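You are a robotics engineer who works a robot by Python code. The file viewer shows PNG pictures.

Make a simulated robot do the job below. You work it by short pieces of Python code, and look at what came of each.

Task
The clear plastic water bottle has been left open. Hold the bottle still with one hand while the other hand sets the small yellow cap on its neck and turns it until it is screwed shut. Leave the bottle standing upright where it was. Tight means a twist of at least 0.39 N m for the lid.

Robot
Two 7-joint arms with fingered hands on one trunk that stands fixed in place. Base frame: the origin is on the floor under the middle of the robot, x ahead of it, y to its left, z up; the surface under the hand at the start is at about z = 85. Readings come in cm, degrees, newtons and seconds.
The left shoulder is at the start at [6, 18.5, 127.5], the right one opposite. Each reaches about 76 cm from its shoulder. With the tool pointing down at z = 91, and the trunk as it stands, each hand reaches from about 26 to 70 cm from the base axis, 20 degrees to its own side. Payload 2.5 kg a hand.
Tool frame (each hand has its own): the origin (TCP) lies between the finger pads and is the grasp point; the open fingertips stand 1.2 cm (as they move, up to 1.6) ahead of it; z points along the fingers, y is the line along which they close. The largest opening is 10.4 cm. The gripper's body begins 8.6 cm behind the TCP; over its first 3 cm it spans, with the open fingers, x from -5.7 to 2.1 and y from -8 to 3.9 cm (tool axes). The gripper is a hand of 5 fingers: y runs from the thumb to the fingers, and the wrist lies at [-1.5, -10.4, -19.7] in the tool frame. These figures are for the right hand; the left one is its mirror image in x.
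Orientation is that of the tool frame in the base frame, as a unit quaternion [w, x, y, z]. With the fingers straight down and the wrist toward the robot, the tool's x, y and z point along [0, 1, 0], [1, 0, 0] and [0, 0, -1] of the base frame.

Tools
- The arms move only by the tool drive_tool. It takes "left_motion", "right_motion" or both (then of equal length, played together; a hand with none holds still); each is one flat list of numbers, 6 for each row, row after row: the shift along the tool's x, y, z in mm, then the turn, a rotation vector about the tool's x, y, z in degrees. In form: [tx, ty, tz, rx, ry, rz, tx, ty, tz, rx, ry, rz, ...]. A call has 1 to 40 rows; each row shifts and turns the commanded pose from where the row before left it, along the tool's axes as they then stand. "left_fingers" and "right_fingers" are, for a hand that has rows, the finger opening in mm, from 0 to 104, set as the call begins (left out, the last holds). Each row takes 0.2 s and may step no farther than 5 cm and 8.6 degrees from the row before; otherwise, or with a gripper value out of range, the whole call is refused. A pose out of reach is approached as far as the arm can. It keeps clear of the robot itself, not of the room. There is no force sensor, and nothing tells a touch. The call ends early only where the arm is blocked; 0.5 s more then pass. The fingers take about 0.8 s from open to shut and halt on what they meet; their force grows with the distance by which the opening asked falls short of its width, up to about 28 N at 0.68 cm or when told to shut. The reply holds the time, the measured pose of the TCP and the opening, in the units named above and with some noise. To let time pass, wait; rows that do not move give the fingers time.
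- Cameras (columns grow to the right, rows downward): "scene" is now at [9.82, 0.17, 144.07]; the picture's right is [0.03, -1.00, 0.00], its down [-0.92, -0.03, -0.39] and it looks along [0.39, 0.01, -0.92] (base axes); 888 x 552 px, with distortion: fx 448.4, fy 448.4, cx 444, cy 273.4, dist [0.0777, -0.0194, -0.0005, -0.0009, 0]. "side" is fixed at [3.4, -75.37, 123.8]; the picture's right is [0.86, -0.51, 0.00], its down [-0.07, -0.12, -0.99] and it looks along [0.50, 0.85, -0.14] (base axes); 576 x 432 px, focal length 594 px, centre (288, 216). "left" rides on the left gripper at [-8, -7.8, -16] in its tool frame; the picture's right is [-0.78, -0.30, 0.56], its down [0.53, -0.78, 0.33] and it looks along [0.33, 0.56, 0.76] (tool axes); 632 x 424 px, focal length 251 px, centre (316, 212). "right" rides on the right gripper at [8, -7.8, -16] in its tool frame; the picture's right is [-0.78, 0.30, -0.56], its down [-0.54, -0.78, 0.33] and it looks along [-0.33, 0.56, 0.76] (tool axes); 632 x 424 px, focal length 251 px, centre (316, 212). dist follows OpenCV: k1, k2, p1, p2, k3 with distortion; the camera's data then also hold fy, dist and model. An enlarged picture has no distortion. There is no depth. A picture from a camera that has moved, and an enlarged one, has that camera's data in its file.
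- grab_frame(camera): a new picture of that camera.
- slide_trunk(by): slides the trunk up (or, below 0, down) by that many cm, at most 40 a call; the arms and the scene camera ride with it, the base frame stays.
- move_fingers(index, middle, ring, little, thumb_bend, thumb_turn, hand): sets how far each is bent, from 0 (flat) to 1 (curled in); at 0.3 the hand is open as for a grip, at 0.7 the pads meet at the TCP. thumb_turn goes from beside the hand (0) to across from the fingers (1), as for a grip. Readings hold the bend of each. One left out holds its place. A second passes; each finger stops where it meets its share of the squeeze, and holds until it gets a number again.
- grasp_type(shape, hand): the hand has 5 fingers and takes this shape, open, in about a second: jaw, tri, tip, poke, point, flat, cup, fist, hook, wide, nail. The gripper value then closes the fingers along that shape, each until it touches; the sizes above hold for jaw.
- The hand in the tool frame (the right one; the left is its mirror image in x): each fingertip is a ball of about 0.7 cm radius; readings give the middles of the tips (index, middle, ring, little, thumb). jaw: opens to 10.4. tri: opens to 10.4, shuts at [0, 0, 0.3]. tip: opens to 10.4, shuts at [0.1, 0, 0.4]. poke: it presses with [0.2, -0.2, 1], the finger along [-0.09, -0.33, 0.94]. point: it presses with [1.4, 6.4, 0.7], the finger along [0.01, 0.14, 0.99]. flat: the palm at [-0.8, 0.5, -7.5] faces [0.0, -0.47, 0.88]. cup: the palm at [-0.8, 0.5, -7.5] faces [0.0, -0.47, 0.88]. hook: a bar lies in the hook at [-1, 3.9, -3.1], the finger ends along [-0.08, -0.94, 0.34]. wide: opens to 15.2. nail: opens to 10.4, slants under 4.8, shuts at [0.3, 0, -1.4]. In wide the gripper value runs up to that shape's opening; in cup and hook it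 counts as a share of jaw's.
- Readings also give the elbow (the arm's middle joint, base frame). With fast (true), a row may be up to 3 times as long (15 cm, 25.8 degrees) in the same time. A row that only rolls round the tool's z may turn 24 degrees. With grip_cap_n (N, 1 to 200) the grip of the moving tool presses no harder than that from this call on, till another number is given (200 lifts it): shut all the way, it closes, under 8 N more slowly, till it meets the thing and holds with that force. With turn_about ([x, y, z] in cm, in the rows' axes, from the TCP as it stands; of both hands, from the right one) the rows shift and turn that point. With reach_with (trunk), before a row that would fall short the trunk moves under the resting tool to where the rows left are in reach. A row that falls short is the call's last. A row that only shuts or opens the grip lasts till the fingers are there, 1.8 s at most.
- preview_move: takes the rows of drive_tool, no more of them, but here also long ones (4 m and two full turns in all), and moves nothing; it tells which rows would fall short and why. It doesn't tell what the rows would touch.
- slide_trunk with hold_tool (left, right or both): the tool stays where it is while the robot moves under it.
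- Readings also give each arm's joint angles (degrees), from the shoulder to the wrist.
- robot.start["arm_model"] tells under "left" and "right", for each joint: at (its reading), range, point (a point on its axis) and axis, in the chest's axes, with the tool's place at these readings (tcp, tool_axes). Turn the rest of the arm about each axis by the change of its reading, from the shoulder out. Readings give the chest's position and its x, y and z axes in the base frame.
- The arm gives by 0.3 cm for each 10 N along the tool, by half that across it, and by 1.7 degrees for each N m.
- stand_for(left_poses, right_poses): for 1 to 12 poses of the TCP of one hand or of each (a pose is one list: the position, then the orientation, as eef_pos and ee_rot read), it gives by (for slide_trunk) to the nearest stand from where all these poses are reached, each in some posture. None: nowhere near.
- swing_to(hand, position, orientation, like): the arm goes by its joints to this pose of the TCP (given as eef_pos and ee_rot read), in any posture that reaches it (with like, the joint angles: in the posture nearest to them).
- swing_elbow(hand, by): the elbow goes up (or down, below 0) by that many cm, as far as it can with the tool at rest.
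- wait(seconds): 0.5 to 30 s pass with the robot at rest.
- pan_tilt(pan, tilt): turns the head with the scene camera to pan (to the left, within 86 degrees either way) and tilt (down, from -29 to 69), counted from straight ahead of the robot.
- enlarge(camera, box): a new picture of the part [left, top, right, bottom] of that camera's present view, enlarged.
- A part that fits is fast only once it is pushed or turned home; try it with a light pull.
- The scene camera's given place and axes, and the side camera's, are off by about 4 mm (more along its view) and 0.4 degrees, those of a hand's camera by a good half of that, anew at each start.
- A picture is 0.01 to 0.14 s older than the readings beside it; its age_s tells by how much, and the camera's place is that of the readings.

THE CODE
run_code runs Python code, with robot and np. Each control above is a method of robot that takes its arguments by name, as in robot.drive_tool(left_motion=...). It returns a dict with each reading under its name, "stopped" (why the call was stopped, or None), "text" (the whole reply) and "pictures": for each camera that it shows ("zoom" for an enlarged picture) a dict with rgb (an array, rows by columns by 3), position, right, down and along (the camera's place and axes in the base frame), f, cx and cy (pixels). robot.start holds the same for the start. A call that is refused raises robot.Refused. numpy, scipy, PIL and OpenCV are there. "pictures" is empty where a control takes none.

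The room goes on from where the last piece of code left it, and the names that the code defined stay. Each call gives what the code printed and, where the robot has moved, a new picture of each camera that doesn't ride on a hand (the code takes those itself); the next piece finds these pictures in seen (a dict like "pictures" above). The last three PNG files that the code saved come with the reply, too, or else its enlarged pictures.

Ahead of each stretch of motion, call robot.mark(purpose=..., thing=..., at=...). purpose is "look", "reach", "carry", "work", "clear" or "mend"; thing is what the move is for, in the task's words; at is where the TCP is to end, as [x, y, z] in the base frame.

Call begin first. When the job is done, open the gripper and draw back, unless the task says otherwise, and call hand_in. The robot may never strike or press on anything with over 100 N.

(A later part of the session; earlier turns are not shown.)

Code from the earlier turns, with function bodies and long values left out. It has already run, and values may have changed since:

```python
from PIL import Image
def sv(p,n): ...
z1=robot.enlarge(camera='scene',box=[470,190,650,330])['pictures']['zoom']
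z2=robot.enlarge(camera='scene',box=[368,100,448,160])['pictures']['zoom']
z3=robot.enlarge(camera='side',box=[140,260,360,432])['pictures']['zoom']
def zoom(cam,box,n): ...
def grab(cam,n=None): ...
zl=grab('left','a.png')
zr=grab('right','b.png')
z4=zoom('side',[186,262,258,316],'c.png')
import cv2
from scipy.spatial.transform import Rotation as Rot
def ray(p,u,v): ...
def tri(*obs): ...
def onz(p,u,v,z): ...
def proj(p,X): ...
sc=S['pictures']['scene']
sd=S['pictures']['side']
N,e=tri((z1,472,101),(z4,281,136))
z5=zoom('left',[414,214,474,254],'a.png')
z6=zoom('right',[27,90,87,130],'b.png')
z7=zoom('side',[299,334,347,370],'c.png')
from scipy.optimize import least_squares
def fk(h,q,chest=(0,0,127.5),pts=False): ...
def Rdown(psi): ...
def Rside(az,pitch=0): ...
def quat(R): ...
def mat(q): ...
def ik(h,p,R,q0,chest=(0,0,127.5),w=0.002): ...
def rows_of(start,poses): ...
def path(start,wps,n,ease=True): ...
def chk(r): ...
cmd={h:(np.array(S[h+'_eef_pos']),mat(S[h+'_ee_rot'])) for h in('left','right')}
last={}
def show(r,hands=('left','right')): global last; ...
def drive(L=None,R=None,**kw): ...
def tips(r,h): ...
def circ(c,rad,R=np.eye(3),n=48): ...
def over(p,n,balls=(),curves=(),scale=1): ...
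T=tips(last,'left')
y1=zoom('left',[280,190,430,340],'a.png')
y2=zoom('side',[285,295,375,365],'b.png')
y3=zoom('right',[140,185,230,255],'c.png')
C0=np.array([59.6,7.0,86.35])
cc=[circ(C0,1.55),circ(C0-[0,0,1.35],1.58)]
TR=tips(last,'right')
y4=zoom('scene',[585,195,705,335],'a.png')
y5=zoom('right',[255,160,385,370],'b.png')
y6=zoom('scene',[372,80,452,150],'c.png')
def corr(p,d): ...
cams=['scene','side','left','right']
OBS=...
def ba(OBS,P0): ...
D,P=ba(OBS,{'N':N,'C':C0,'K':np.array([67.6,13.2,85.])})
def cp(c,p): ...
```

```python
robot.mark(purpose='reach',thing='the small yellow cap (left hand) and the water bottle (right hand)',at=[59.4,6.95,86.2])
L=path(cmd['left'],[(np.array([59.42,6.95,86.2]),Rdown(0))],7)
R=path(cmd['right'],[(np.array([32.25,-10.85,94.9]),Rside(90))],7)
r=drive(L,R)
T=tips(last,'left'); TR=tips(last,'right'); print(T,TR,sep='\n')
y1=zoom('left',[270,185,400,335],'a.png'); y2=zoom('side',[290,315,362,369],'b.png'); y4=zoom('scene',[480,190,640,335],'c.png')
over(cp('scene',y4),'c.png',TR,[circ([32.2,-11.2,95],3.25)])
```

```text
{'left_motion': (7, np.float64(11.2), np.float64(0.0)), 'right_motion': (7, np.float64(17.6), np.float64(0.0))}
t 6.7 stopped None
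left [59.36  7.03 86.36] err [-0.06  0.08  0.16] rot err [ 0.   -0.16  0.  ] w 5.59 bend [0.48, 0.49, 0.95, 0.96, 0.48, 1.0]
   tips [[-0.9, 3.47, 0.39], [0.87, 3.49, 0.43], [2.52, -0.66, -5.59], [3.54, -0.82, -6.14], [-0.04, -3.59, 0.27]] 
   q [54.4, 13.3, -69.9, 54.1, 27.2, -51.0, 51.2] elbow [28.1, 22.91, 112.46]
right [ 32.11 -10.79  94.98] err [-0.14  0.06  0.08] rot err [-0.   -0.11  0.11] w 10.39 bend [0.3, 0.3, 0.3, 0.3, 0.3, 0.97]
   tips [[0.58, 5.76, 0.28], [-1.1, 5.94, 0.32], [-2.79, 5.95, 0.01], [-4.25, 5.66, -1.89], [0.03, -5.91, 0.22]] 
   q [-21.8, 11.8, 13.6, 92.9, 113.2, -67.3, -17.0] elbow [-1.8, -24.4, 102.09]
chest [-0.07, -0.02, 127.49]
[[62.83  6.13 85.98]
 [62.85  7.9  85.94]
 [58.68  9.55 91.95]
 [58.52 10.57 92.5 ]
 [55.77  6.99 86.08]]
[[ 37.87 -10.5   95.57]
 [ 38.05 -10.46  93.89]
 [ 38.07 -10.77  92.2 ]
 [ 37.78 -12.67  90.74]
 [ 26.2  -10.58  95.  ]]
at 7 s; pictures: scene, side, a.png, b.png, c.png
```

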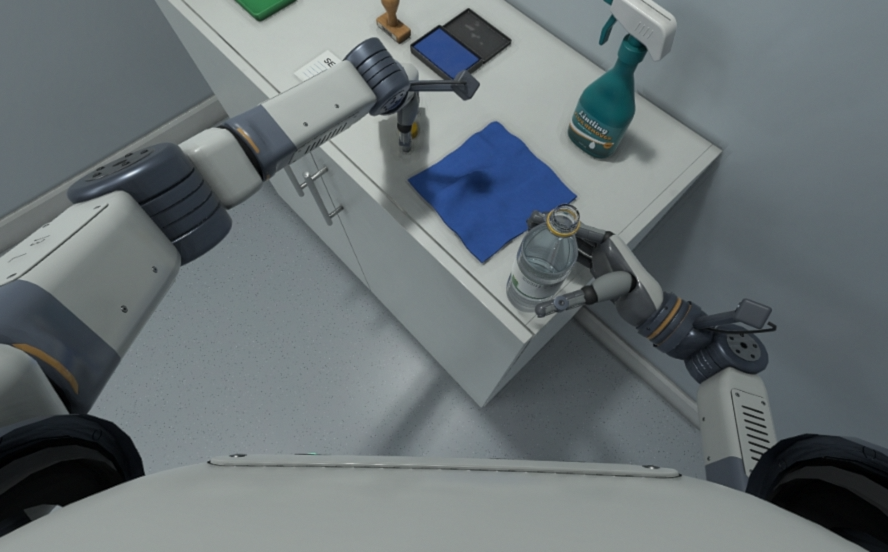

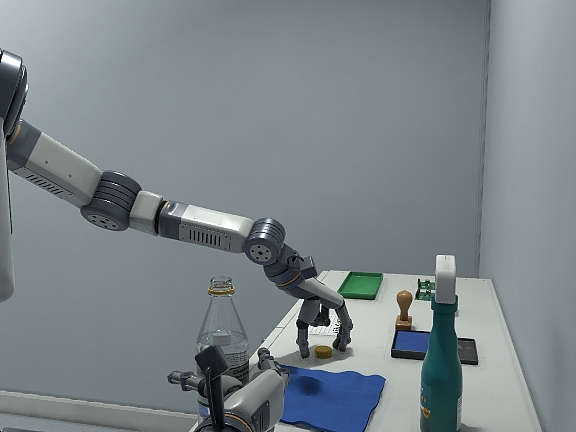

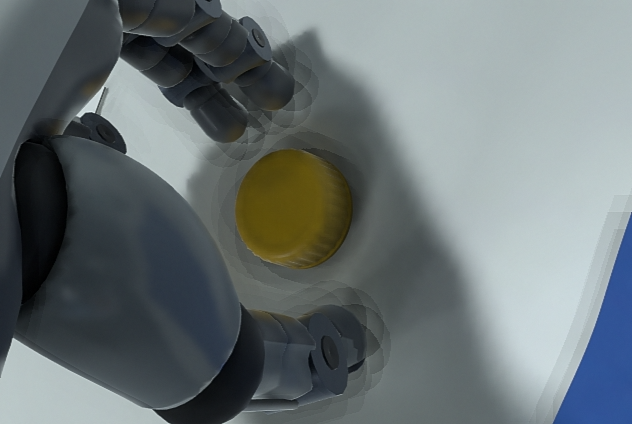

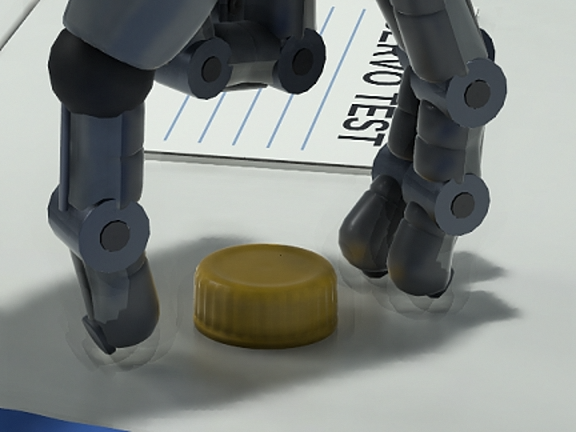

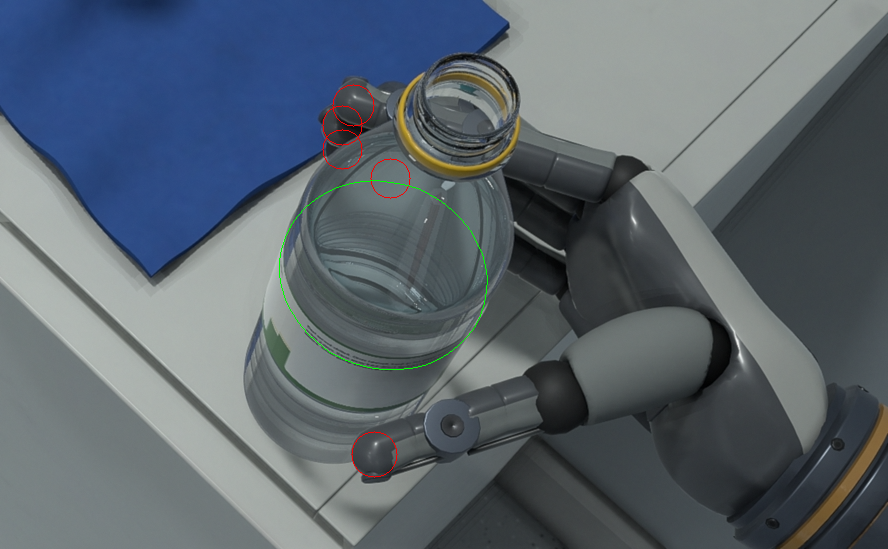

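```python
r=drive([(cmd['left'][0]+[0.04,-0.06,-0.2],cmd['left'][1])],[(cmd['right'][0]+[0.08,0,0],cmd['right'][1])])
r=drive([cmd['left']],[cmd['right']],left_fingers=0,right_fingers=0,grip_cap_n=20)
T=tips(last,'left'); TR=tips(last,'right'); print(T,TR,sep='\n')
y1=zoom('left',[270,185,400,335],'a.png'); y2=zoom('side',[290,315,362,369],'b.png'); y4=zoom('scene',[480,190,640,335],'c.png')
over(cp('scene',y4),'c.png',TR,[circ([32.2,-11.2,95],3.25),circ(P['N'],1.28)])
```

```text
{'left_motion': (1, np.float64(2.1), np.float64(0.0)), 'right_motion': (1, np.float64(0.8), np.float64(0.0))}
t 7.4 stopped None
left [59.35  7.04 86.16] err [-0.11  0.15  0.16] rot err [ 0.   -0.16  0.  ] w 5.6 bend [0.48, 0.49, 0.95, 0.96, 0.48, 1.0]
   tips [[-0.9, 3.47, 0.39], [0.87, 3.49, 0.43], [2.52, -0.66, -5.59], [3.54, -0.82, -6.14], [-0.04, -3.59, 0.27]] 
   q [54.3, 13.0, -69.9, 53.7, 27.0, -50.8, 51.2] elbow [28.04, 22.77, 112.65]
right [ 32.25 -10.87  95.01] err [-0.08 -0.02  0.11] rot err [-0.   -0.11  0.11] w 10.39 bend [0.3, 0.3, 0.3, 0.3, 0.3, 0.97]
   tips [[0.58, 5.76, 0.28], [-1.1, 5.94, 0.32], [-2.79, 5.95, 0.01], [-4.25, 5.66, -1.89], [0.03, -5.91, 0.22]] 
   q [-21.6, 11.8, 13.5, 92.7, 113.2, -67.3, -17.0] elbow [-1.91, -24.59, 102.39]
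chest [-0.08, -0.01, 127.5]
{'left_motion': (1, np.float64(0.0), np.float64(0.0)), 'right_motion': (1, np.float64(0.0), np.float64(0.0))}
t 9.3 stopped None
left [59.41  7.   86.27] err [-0.05  0.11  0.27] rot err [-0.08 -0.08  0.  ] w 2.09 bend [0.64, 0.64, 0.96, 0.97, 0.58, 1.0]
   tips [[-0.85, 1.44, 0.41], [0.93, 1.52, 0.41], [2.47, -0.66, -5.69], [3.57, -0.79, -6.33], [0.16, -2.44, 0.28]] 
   q [54.4, 13.0, -69.9, 53.7, 27.2, -50.8, 51.1] elbow [28.48, 22.73, 112.54]
right [ 32.27 -10.88  95.02] err [-0.06 -0.03  0.12] rot err [-0.   -0.11  0.11] w 5.86 bend [0.49, 0.49, 0.5, 0.5, 0.46, 0.99]
   tips [[0.63, 3.44, 0.39], [-1.07, 3.46, 0.37], [-2.81, 3.37, 0.0], [-4.24, 3.62, -1.14], [0.01, -4.17, 0.36]] 
   q [-21.5, 11.8, 13.6, 92.7, 113.2, -67.3, -17.0] elbow [-1.91, -24.59, 102.39]
chest [-0.09, -0.02, 127.49]
[[60.85  6.15 85.86]
 [60.93  7.93 85.86]
 [58.74  9.48 91.96]
 [58.61 10.58 92.59]
 [56.97  7.16 85.99]]
[[ 35.71 -10.48  95.66]
 [ 35.73 -10.5   93.96]
 [ 35.65 -10.87  92.22]
 [ 35.9  -12.01  90.79]
 [ 28.1  -10.53  95.02]]
at 9 s; pictures: scene, side, a.png, b.png, c.png
```

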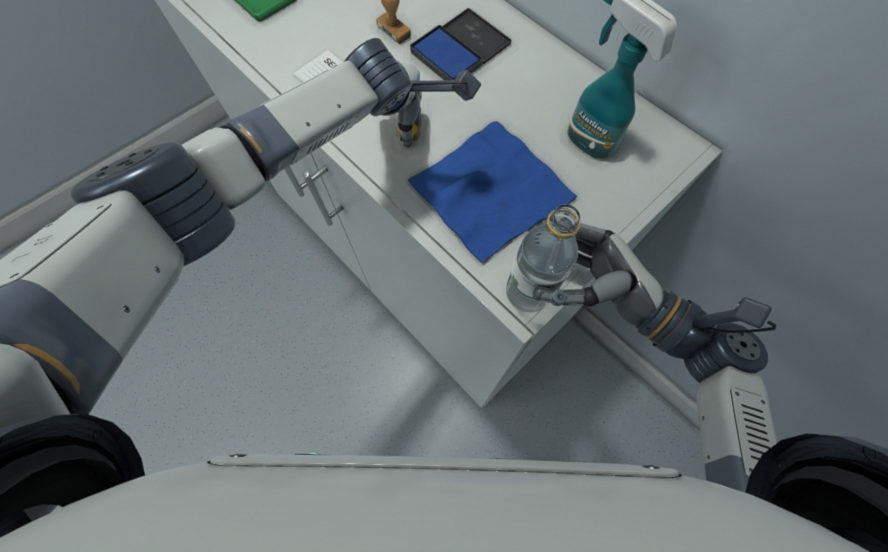

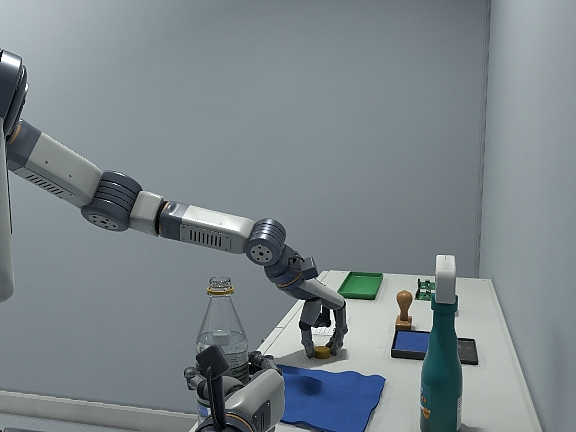

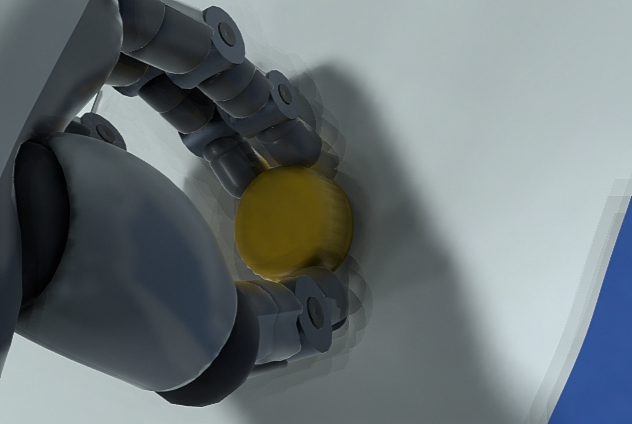

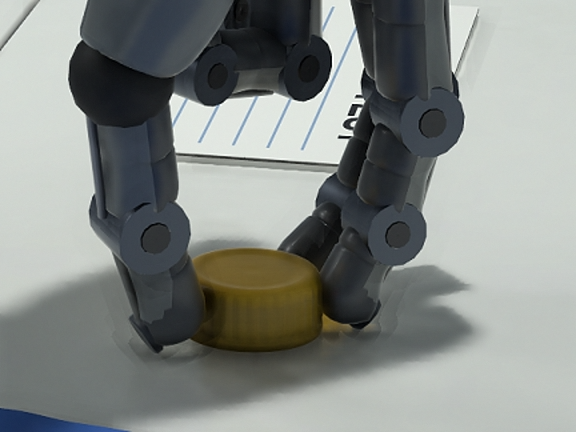

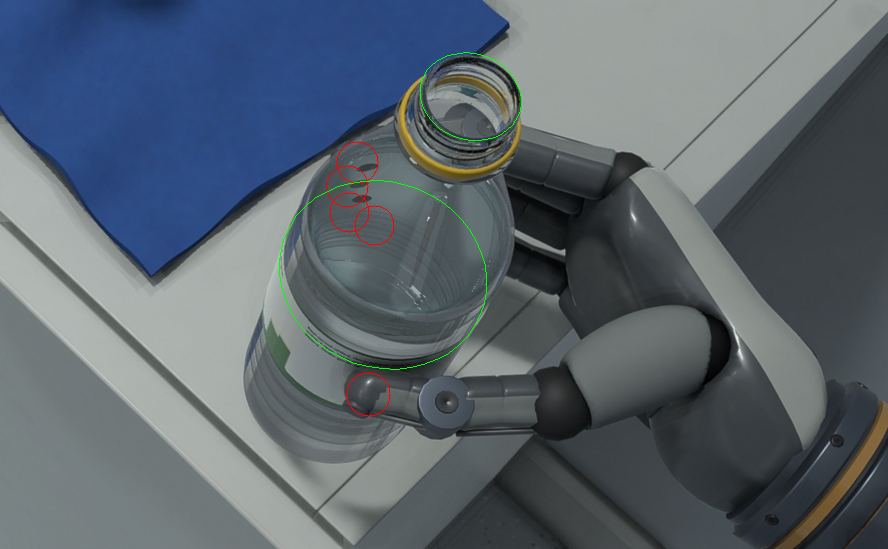

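```python
capT=np.array([0.08,-0.35,0.0]); NK=np.array([32.2,-11.17,106.0]); psi0=25
def over_neck(psi,z):
    R=Rdown(psi); p=NK-R@capT; p[2]=z; return (p,R)
goal=over_neck(psi0,108.8)
L=path(cmd['left'],[(np.array([58.8,6.5,92.]),Rdown(1)),(np.array([46,-2,107.]),Rdown(13)),(np.array([35.5,-9,110.3]),Rdown(22)),goal],19)
pv=robot.preview_move(left_motion=rows_of(cmd['left'],L+[over_neck(psi0,106)]+[over_neck(a,106) for a in range(10,-200,-15)])); print(pv['text'])
assert pv['text'].startswith('every row')
robot.mark(purpose='carry',thing='the small yellow cap',at=[round(float(v),2) for v in goal[0]])
r=drive(L)
T=tips(last,'left')
y1=zoom('left',[270,185,400,335],'a.png'); y2=zoom('side',[180,240,264,303],'b.png'); gr=grab('right','c.png')
```

```text
every row is in reach
left fingertips at the last pose, as now bent (base frame): [[30.5, -10.0, 105.7], [30.3, -11.8, 105.7], [32.3, -13.5, 111.8], [32.3, -14.6, 112.4], [34.2, -11.3, 105.8]]
{'left_motion': (19, np.float64(28.7), np.float64(1.9))}
t 13.6 stopped None
left [ 32.33 -10.91 109.  ] err [-0.22  0.18  0.2 ] rot err [ 0.22  0.13 -0.19] w 1.77 bend [0.65, 0.64, 1.0, 1.0, 0.58, 1.0]
   tips [[-1.03, 1.41, 0.42], [0.79, 1.5, 0.38], [2.47, -0.36, -6.65], [3.77, -0.62, -7.1], [0.05, -2.4, 0.3]] 
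   q [97.7, -13.5, -92.5, 102.2, 71.9, -112.3, 136.2] elbow [31.59, 10.45, 130.92]
right [ 32.25 -10.86  95.03] err [-0.08 -0.01  0.13] rot err [ 0.06 -0.17  0.17] w 5.09 bend [0.5, 0.5, 0.5, 0.5, 0.51, 1.0]
   tips [[0.55, 3.35, 0.47], [-1.14, 3.28, 0.41], [-2.83, 3.26, 0.0], [-4.25, 3.61, -1.2], [-0.01, -3.61, 0.27]] 
   q [-21.5, 12.1, 13.2, 92.2, 113.7, -67.2, -17.7] elbow [-1.95, -24.54, 102.42]
chest [0.02, 0.1, 127.72]
at 14 s; pictures: scene, side, a.png, b.png, c.png
```

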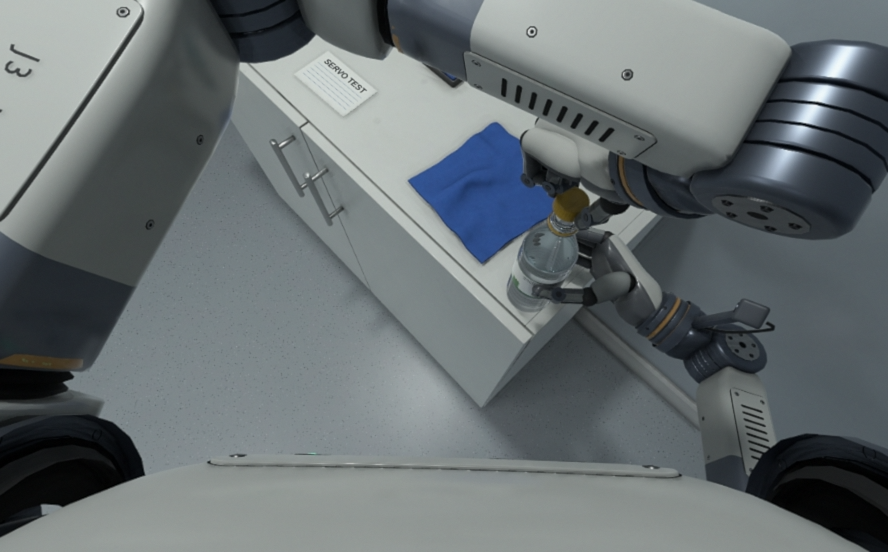

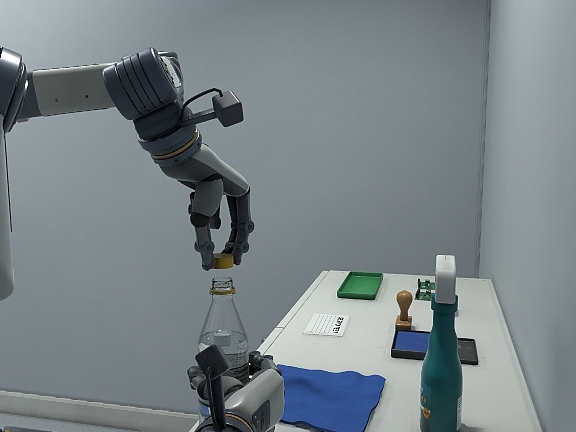

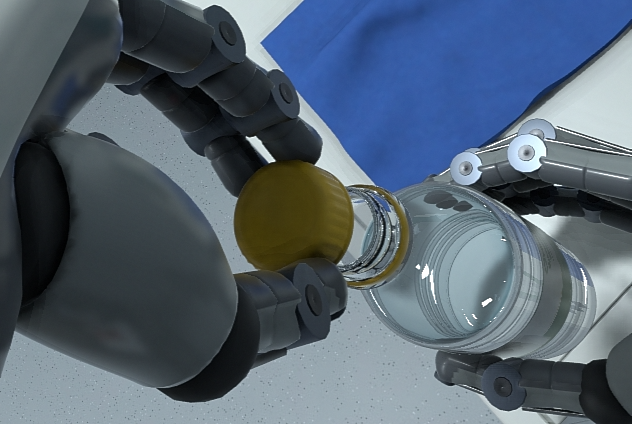

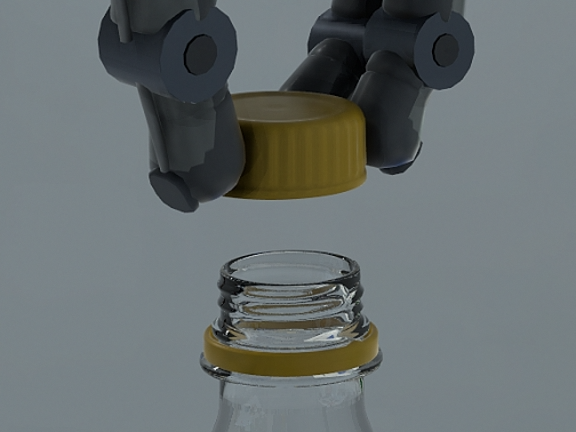

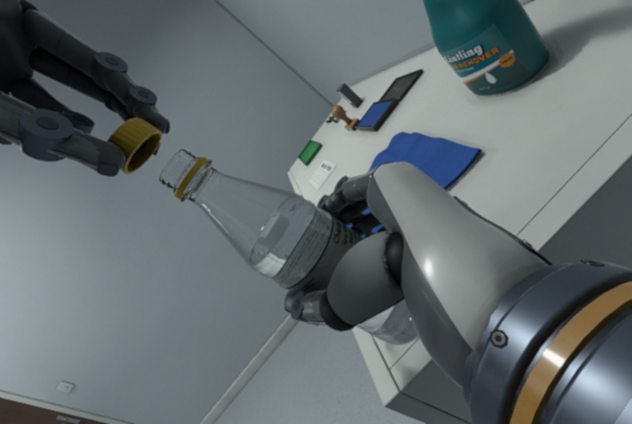

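```python
y3=zoom('right',[100,105,230,215],'a.png'); y4=zoom('scene',[525,170,615,255],'b.png'); y5=zoom('side',[150,262,294,400],'c.png')
for y in(y1,y2,y3,y4,y5): print(y['rgb'].shape,y['f'],y['cx'],y['cy'],y['position'])
```

```text
(424, 632, 3) 709.5 262.3 76.3 [ 28.75 -21.62 124.87]
(432, 576, 3) 4069.4 740.6 -164.6 [  3.4  -75.37 123.8 ]
(424, 632, 3) 967.5 898.0 412.4 [ 24.62 -26.96 103.04]
(549, 888, 3) 2915.7 -368.4 667.7 [  9.81   0.18 144.22]
(432, 576, 3) 1857.8 494.6 -144.0 [  3.4  -75.37 123.8 ]
at 14 s; pictures: a.png, b.png, c.png
```

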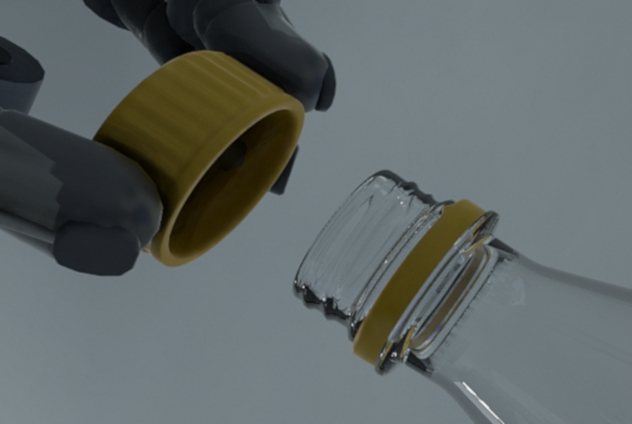

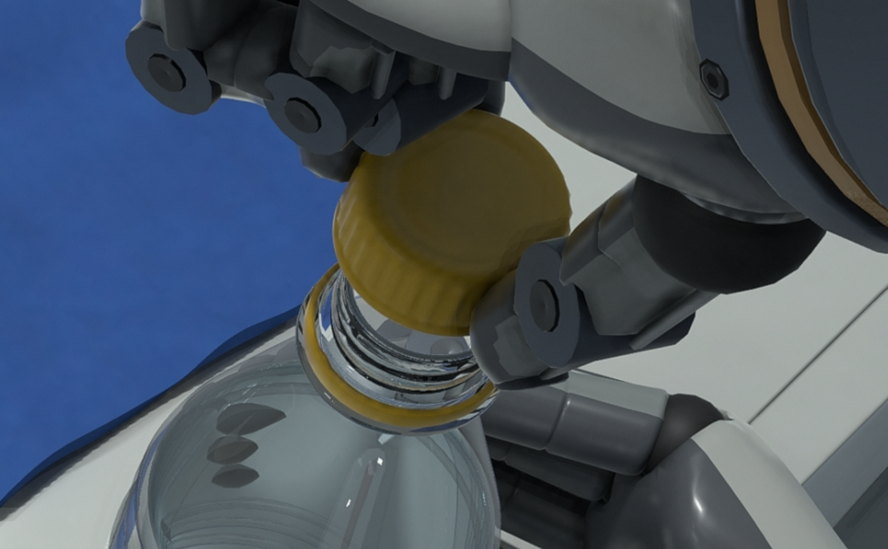

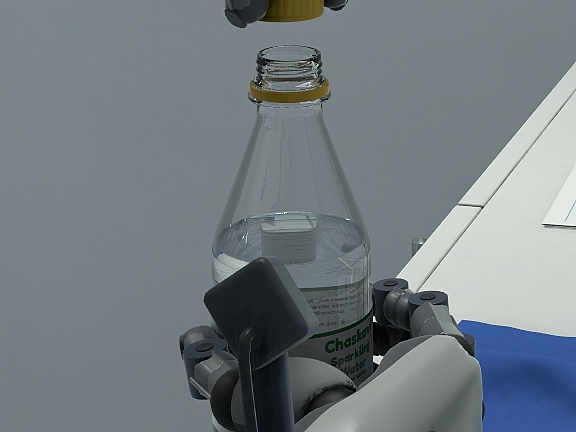

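```python
def ymask(p,th=0.42):
    im=cv2.GaussianBlur(np.asarray(p['rgb']).astype(np.float32),(0,0),0.8)
    y=(im[...,0]+im[...,1])/2-im[...,2]
    return y,((y/(im[...,0]+8)>th)&(y>10)).astype(np.uint8)
def edge(p,boxes,th=0.3,step=4):
    y,m=ymask(p,th); cs,_=cv2.findContours(m,cv2.RETR_EXTERNAL,cv2.CHAIN_APPROX_NONE)
    pts=np.concatenate([c[:,0] for c in cs if len(c)>80]).astype(float)
    k=np.zeros(len(pts),bool)
    for a,b,c,d in boxes: k|=(pts[:,0]>=a)&(pts[:,0]<=c)&(pts[:,1]>=b)&(pts[:,1]<=d)
    return pts[k][::step]+0.5
def axR(t): return Rot.from_rotvec(np.radians([t[0],t[1],0])).as_matrix()
CAPP=[(1.30,1.35),(1.45,1.30),(1.54,1.18),(1.57,1.05),(1.59,0.1),(1.55,0.0)]
RINGP=[(1.52,0.42),(1.58,0.36),(1.58,0.0)]
def solid(c,t,prof): 
    R=axR(t); return np.concatenate([circ(c+R[:,2]*h,r,R,72) for r,h in prof])
from scipy.spatial import ConvexHull
def sdist(p,X,pts):
    eq=ConvexHull(proj(p,X)).equations
    return (pts@eq[:,:2].T+eq[:,2]).max(1)/p['f']*((X.mean(0)-p['position'])@p['along'])
def draw(p,n,Xs,ptss):
    im=np.ascontiguousarray(np.clip(np.asarray(p['rgb'])*1.5,0,255).astype(np.uint8))
    for X in Xs:
        u=proj(p,X); h=ConvexHull(u); cv2.polylines(im,[np.round(u[h.vertices]-.5).astype(np.int32)],True,(0,255,0),1)
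    for pts in ptss:
        for a in pts: cv2.circle(im,(int(a[0]),int(a[1])),1,(255,0,0),-1)
    if n: Image.fromarray(im).save(n)
    return im
V=[('left',y1,edge(y1,[(225,195,250,255),(315,165,360,250),(255,155,290,180)]),edge(y1,[(402,200,420,250)])),
   ('side',y2,edge(y2,[(250,80,340,105),(355,110,375,200),(240,180,375,210)]),edge(y2,[(195,335,212,365),(370,332,390,362),(215,360,370,385)])),
   ('right',y3,edge(y3,[(100,45,200,130),(270,105,310,200),(160,200,280,275)]),edge(y3,[(445,190,480,206),(345,335,372,370)])),
   ('scene',y4,edge(y4,[(480,100,580,225),(325,195,345,265),(350,290,455,345)]),edge(y4,[(295,290,312,350),(370,415,450,435)]))]
def fitall(V,c0,n0):
    def f(x):
        r=[]
        for i,(c,p,e1,e2) in enumerate(V):
            d=D[c].copy(); d[:3]+=x[10+3*i:13+3*i]; q=corr(p,d)
            if len(e1): r+=list(sdist(q,solid(x[:3],x[3:5],CAPP),e1)/0.05)
            if len(e2): r+=list(sdist(q,solid(x[5:8],x[8:10],RINGP),e2)/0.05)
        return np.r_[r,x[10:]/0.05,x[8:10]/0.5]
    s=least_squares(f,np.r_[c0,0,0,n0,0,0,np.zeros(3*len(V))],loss='soft_l1',diff_step=None,x_scale=np.r_[1,1,1,20,20,1,1,1,20,20,np.ones(3*len(V))])
    x=s.x; print('cap bottom',x[:3],'tilt',x[3:5],'ring',x[5:8],x[8:10],'cam',x[10:],'rms',np.sqrt(np.mean(s.fun**2))*.05)
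    ims=[]
    for i,(c,p,e1,e2) in enumerate(V):
        d=D[c].copy(); d[:3]+=x[10+3*i:13+3*i]; q=corr(p,d)
        im=draw(q,None,[solid(x[:3],x[3:5],CAPP),solid(x[5:8],x[8:10],RINGP)],[e1,e2]); o=np.zeros((440,640,3),np.uint8); im=im[:440,:640]; o[:im.shape[0],:im.shape[1]]=im; ims.append(o)
    while len(ims)<4: ims.append(ims[0]*0)
    Image.fromarray(np.vstack([np.hstack(ims[:2]),np.hstack(ims[2:4])])).save('a.png'); return x
X1=fitall(V,[32.1,-11,107.6],[32.3,-11.2,104.3])
```

```text
cap bottom [ 32.27 -10.83 107.46] tilt [0.82 1.39] ring [ 32.46 -11.09 104.39] [0.13 0.05] cam [-0.16 -0.1   0.01  0.07  0.03 -0.07  0.38  0.39 -0.03 -0.41 -0.   -0.32] rms 0.10320834944359879
at 14 s; pictures: a.png
```

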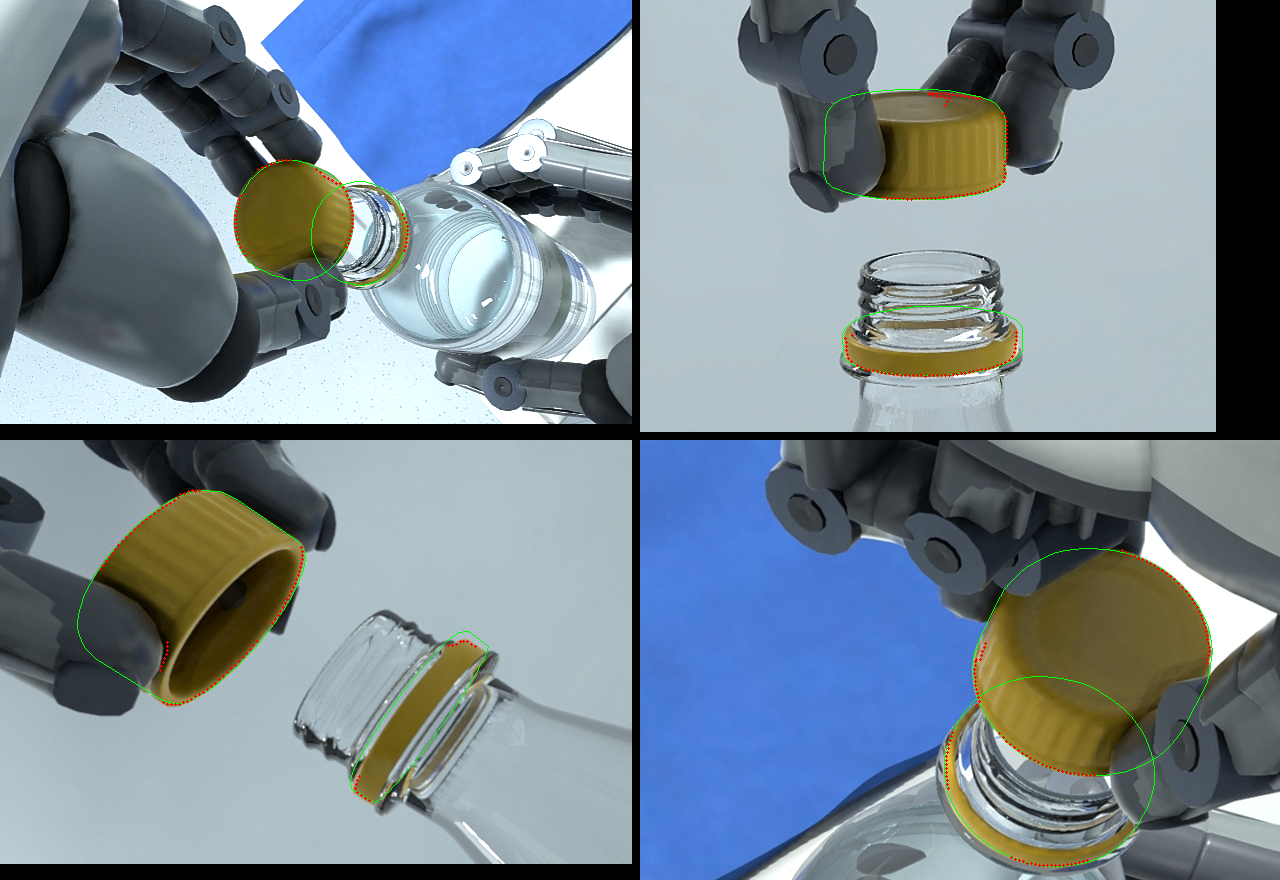

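```python
V[2]=('right',y3,edge(y3,[(100,45,200,130),(270,105,310,200),(172,200,280,275),(150,255,180,275)]),V[2][3])
def profs(g):
    rc,hc,rr,hr=g
    return [(rc-.27,hc),(rc-.12,hc-.05),(rc-.03,hc-.17),(rc,hc-.3),(rc+.01,0.08),(rc-.03,0.0)],[(rr-.06,hr),(rr,hr-.06),(rr,0.0)]
def fitall(V,c0,n0,g0=(1.56,1.35,1.53,0.42),gs=0.1,tp=0.5):
    def parts(x):
        pc,pr=profs(x[10:14]); A=solid(x[:3],x[3:5],pc);B=solid(x[5:8],x[8:10],pr)
        for i,(c,p,e1,e2) in enumerate(V):
            d=D[c].copy(); d[:3]+=x[14+3*i:17+3*i]; yield corr(p,d),A,B,e1,e2
    def f(x):
        r=[]
        for q,A,B,e1,e2 in parts(x):
            if len(e1): r+=list(sdist(q,A,e1)/0.04)
            if len(e2): r+=list(sdist(q,B,e2)/0.04)
        return np.r_[r,x[14:]/0.06,x[8:10]/tp,(x[10:14]-g0)/gs]
    def rho(z):
        n=len(z)-(3*len(V)+6); o=np.array([z,np.ones_like(z),0*z]); t=1+z[:n]
        o[0,:n]=2*(t**.5-1); o[1,:n]=t**-.5; o[2,:n]=-.5*t**-1.5; return o
    s=least_squares(f,np.r_[c0,0,0,n0,0,0,g0,np.zeros(3*len(V))],loss=rho,x_scale=np.r_[1,1,1,20,20,1,1,1,20,20,np.ones(4+3*len(V))])
    x=s.x; print('cap bottom',x[:3],'tilt',x[3:5],'ring',x[5:8],x[8:10],'sizes',x[10:14],'\ncam',x[14:],'rms',np.sqrt(np.mean(s.fun**2))*.04)
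    ims=[]
    for q,A,B,e1,e2 in parts(x):
        im=draw(q,None,[A,B],[e1,e2]); o=np.zeros((440,640,3),np.uint8); im=im[:440,:640]; o[:im.shape[0],:im.shape[1]]=im; ims.append(o)
    while len(ims)<4: ims.append(ims[0]*0)
    Image.fromarray(np.vstack([np.hstack(ims[:2]),np.hstack(ims[2:4])])).save('a.png'); return x
X1=fitall(V,[32.2,-11,107.6],[32.3,-11.2,104.3])
pL=np.array(last['left_eef_pos']);RL=mat(last['left_ee_rot'])
print('cap bottom in tool',RL.T@(X1[:3]-pL),'axis',RL.T@axR(X1[3:5])[:,2])
print('neck top',tri((cp('side',y2),291,267),(cp('right',y3),341,230)), onz(cp('side',y2),291,267,106))
```

```text
cap bottom [ 32.14 -11.16 107.74] tilt [0.53 0.82] ring [ 32.28 -11.39 104.64] [ 0.06 -0.05] sizes [1.55 1.26 1.5  0.39] 
cam [-0.01 -0.    0.09  0.03 -0.14 -0.01  0.03  0.15  0.01  0.09 -0.04 -0.01] rms 0.027303490638085168
cap bottom in tool [-0.15 -0.28  1.26] axis [-0.01  0.01 -1.  ]
neck top (array([ 32.04, -11.99, 106.2 ]), array([0.05, 0.05])) [ 32.33 -11.2  106.  ]
at 14 s; pictures: a.png
```

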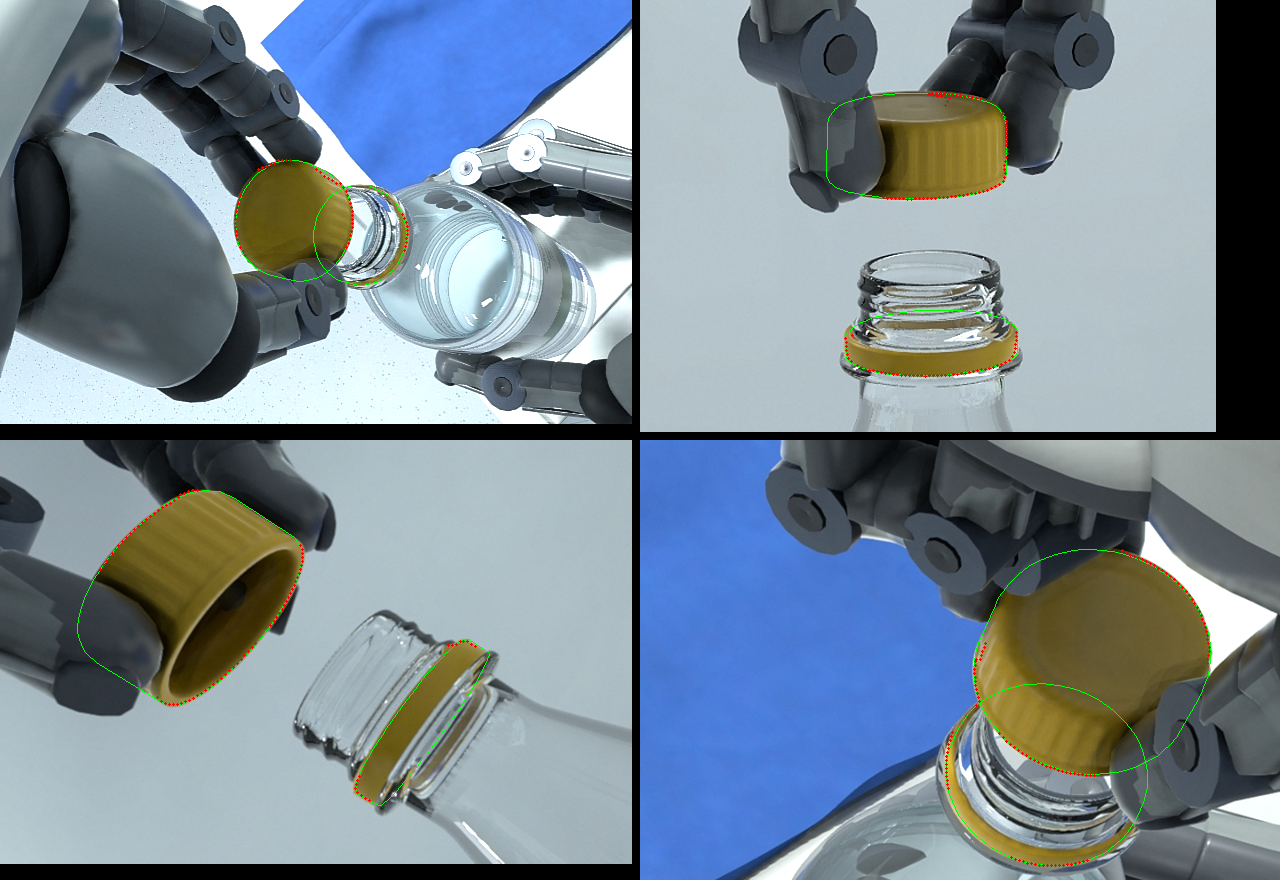

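```python
p0,R0=cmd['left']
goal=(p0+[0.14,-0.23,-1.4],R0)
robot.mark(purpose='carry',thing='the small yellow cap',at=[round(float(v),2) for v in goal[0]-[0,0,0.8]])
r=drive([(p0+[0.08,-0.14,-0.5],R0),(p0+[0.14,-0.23,-1.05],R0),goal])
def views():
    return zoom('left',[270,185,400,335],'a.png'),zoom('side',[180,240,264,303],'b.png'),zoom('right',[110,115,240,225],'c.png'),zoom('scene',[525,175,615,260],'d.png')
y1,y2,y3,y4=views()
```

```text
{'left_motion': (3, np.float64(5.6), np.float64(0.0))}
t 14.7 stopped None
left [ 32.57 -11.06 107.37] err [-0.12  0.26 -0.03] rot err [ 0.12  0.19 -0.25] w 1.77 bend [0.65, 0.64, 1.0, 1.0, 0.58, 1.0]
   tips [[-1.03, 1.41, 0.42], [0.79, 1.5, 0.38], [2.47, -0.36, -6.65], [3.77, -0.62, -7.1], [0.05, -2.4, 0.3]] 
   q [96.1, -13.8, -94.6, 101.3, 70.0, -110.8, 136.1] elbow [31.37, 10.1, 130.23]
right [ 32.24 -10.87  95.02] err [-0.09 -0.02  0.12] rot err [-0.   -0.11  0.11] w 5.03 bend [0.5, 0.5, 0.5, 0.5, 0.53, 1.0]
   tips [[0.55, 3.35, 0.47], [-1.14, 3.28, 0.41], [-2.83, 3.26, 0.0], [-4.25, 3.61, -1.2], [0.04, -3.56, 0.28]] 
   q [-21.6, 12.1, 13.2, 92.3, 113.6, -67.1, -17.6] elbow [-1.85, -24.7, 102.38]
chest [0.02, 0.09, 127.72]
at 15 s; pictures: scene, side, b.png, c.png, d.png
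```

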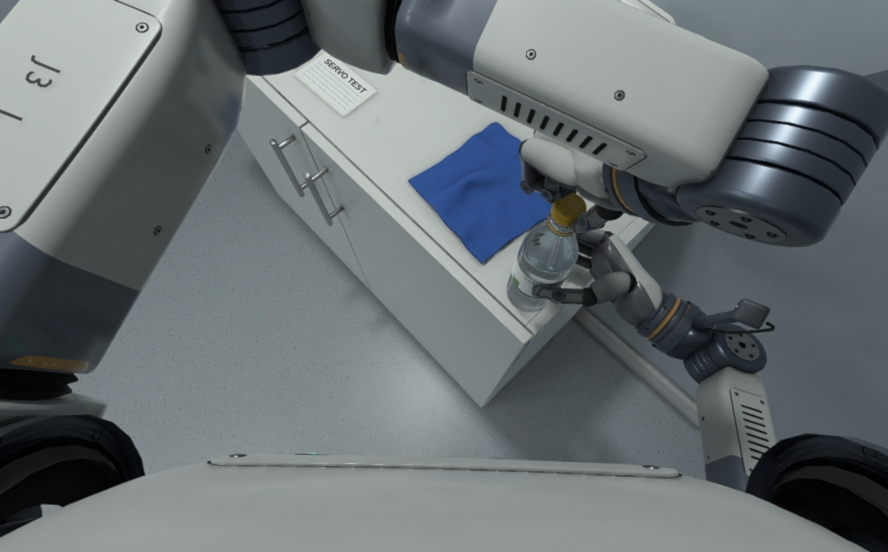

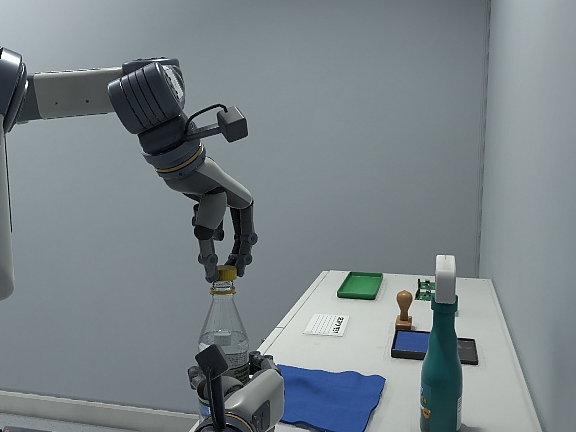

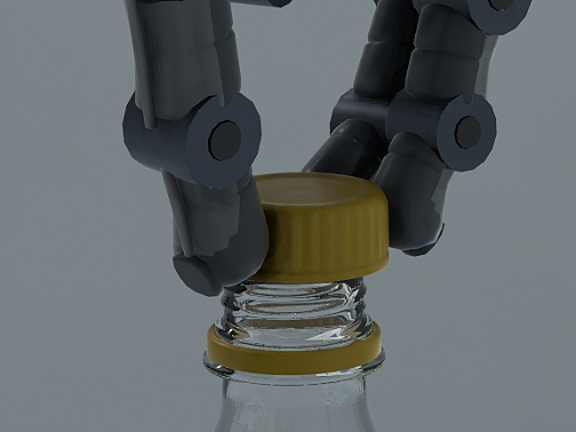

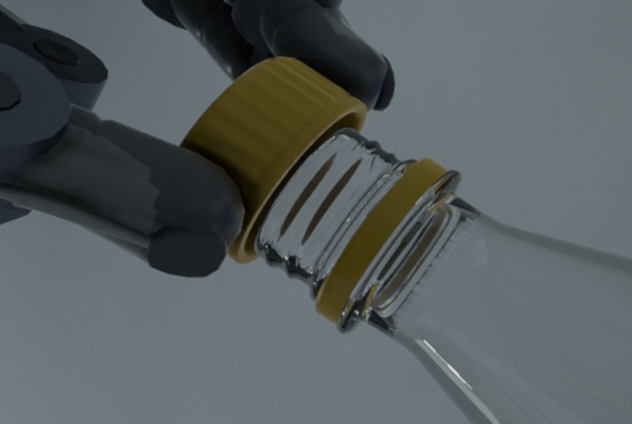

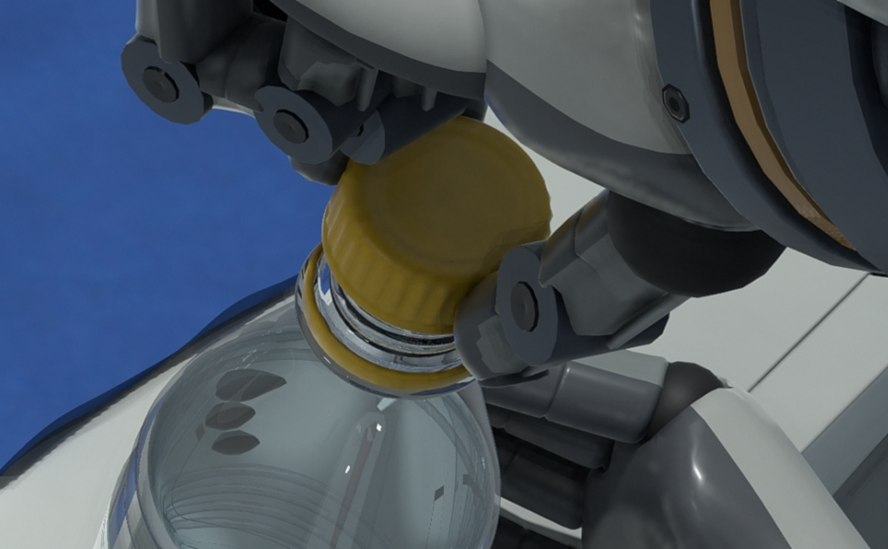

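```python
V=[('left',y1,edge(y1,[(225,195,250,255),(315,165,345,190),(255,155,290,180)]),np.zeros((0,2))),
   ('side',y2,edge(y2,[(265,160,360,185),(378,195,395,272),(265,272,380,288)]),edge(y2,[(200,335,215,362),(372,332,392,362),(215,360,370,385)])),
   ('right',y3,edge(y3,[(190,50,280,130),(340,95,372,118),(222,250,250,268)]),edge(y3,[(410,150,445,165),(310,298,335,328)])),
   ('scene',y4,edge(y4,[(470,105,560,222),(315,195,335,255),(340,285,445,345)]),edge(y4,[(295,270,312,320),(365,380,450,400)]))]
X2=fitall(V,[32.35,-11.3,106.15],[32.3,-11.4,104.6],g0=X1[10:14],gs=0.005)
print(X2[:3]-X2[5:8])
```

```text
cap bottom [ 32.48 -11.3  106.21] tilt [-0.06 -0.63] ring [ 32.35 -11.31 104.62] [ 0.14 -0.03] sizes [1.54 1.26 1.49 0.39] 
cam [-0.03 -0.11 -0.01  0.   -0.11  0.01  0.12  0.21 -0.02  0.02 -0.03 -0.01] rms 0.051490177588294835
[0.13 0.   1.59]
at 15 s; pictures: a.png
```

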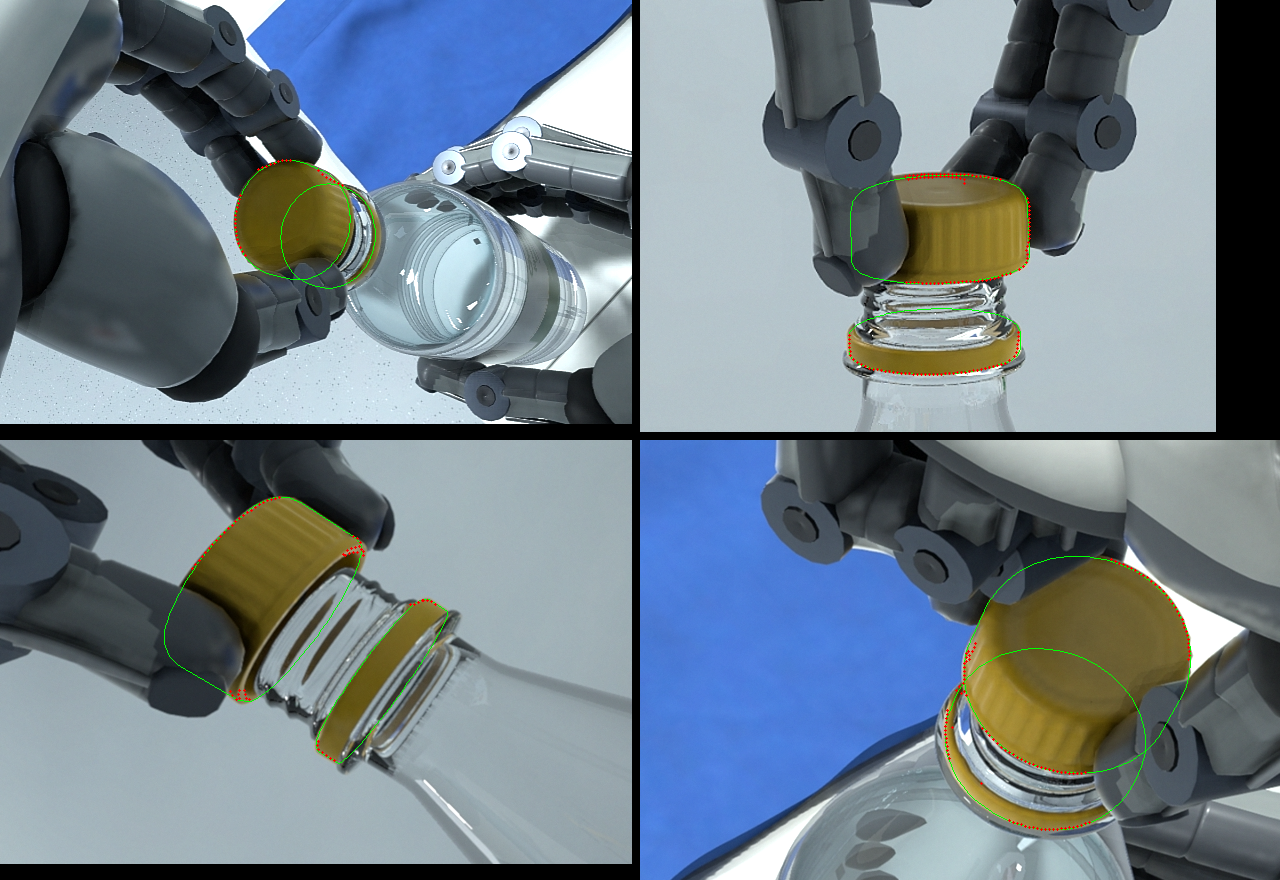

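```python
p0,R0=cmd['left']
r=drive([(p0+[-0.09,0,-0.15],R0),(p0+[-0.1,0,-0.45],R0),(p0+[-0.1,0,-0.75],R0)])
y1,y2,y3,y4=views()
```

```text
{'left_motion': (3, np.float64(3.0), np.float64(0.0))}
t 15.5 stopped None
left [ 32.58 -11.08 107.17] err [-0.01  0.24  0.52] rot err [-0.04  0.16 -0.09] w 1.78 bend [0.65, 0.64, 1.0, 1.0, 0.58, 1.0]
   tips [[-1.03, 1.41, 0.42], [0.79, 1.5, 0.38], [2.47, -0.36, -6.65], [3.77, -0.62, -7.1], [0.01, -2.33, 0.31]] 
   q [95.6, -13.8, -94.9, 101.5, 69.6, -110.6, 136.5] elbow [31.83, 10.06, 129.97]
right [ 32.33 -10.89  94.99] err [ 0.   -0.04  0.09] rot err [-0.06 -0.17  0.17] w 5.03 bend [0.5, 0.5, 0.5, 0.5, 0.53, 1.0]
   tips [[0.55, 3.35, 0.47], [-1.14, 3.28, 0.41], [-2.83, 3.38, -0.01], [-4.25, 3.61, -1.2], [0.04, -3.56, 0.28]] 
   q [-21.5, 12.1, 13.2, 92.1, 113.7, -67.2, -17.8] elbow [-1.93, -24.8, 102.61]
chest [-0.18, 0.11, 127.65]
at 15 s; pictures: scene, side, b.png, c.png, d.png
```

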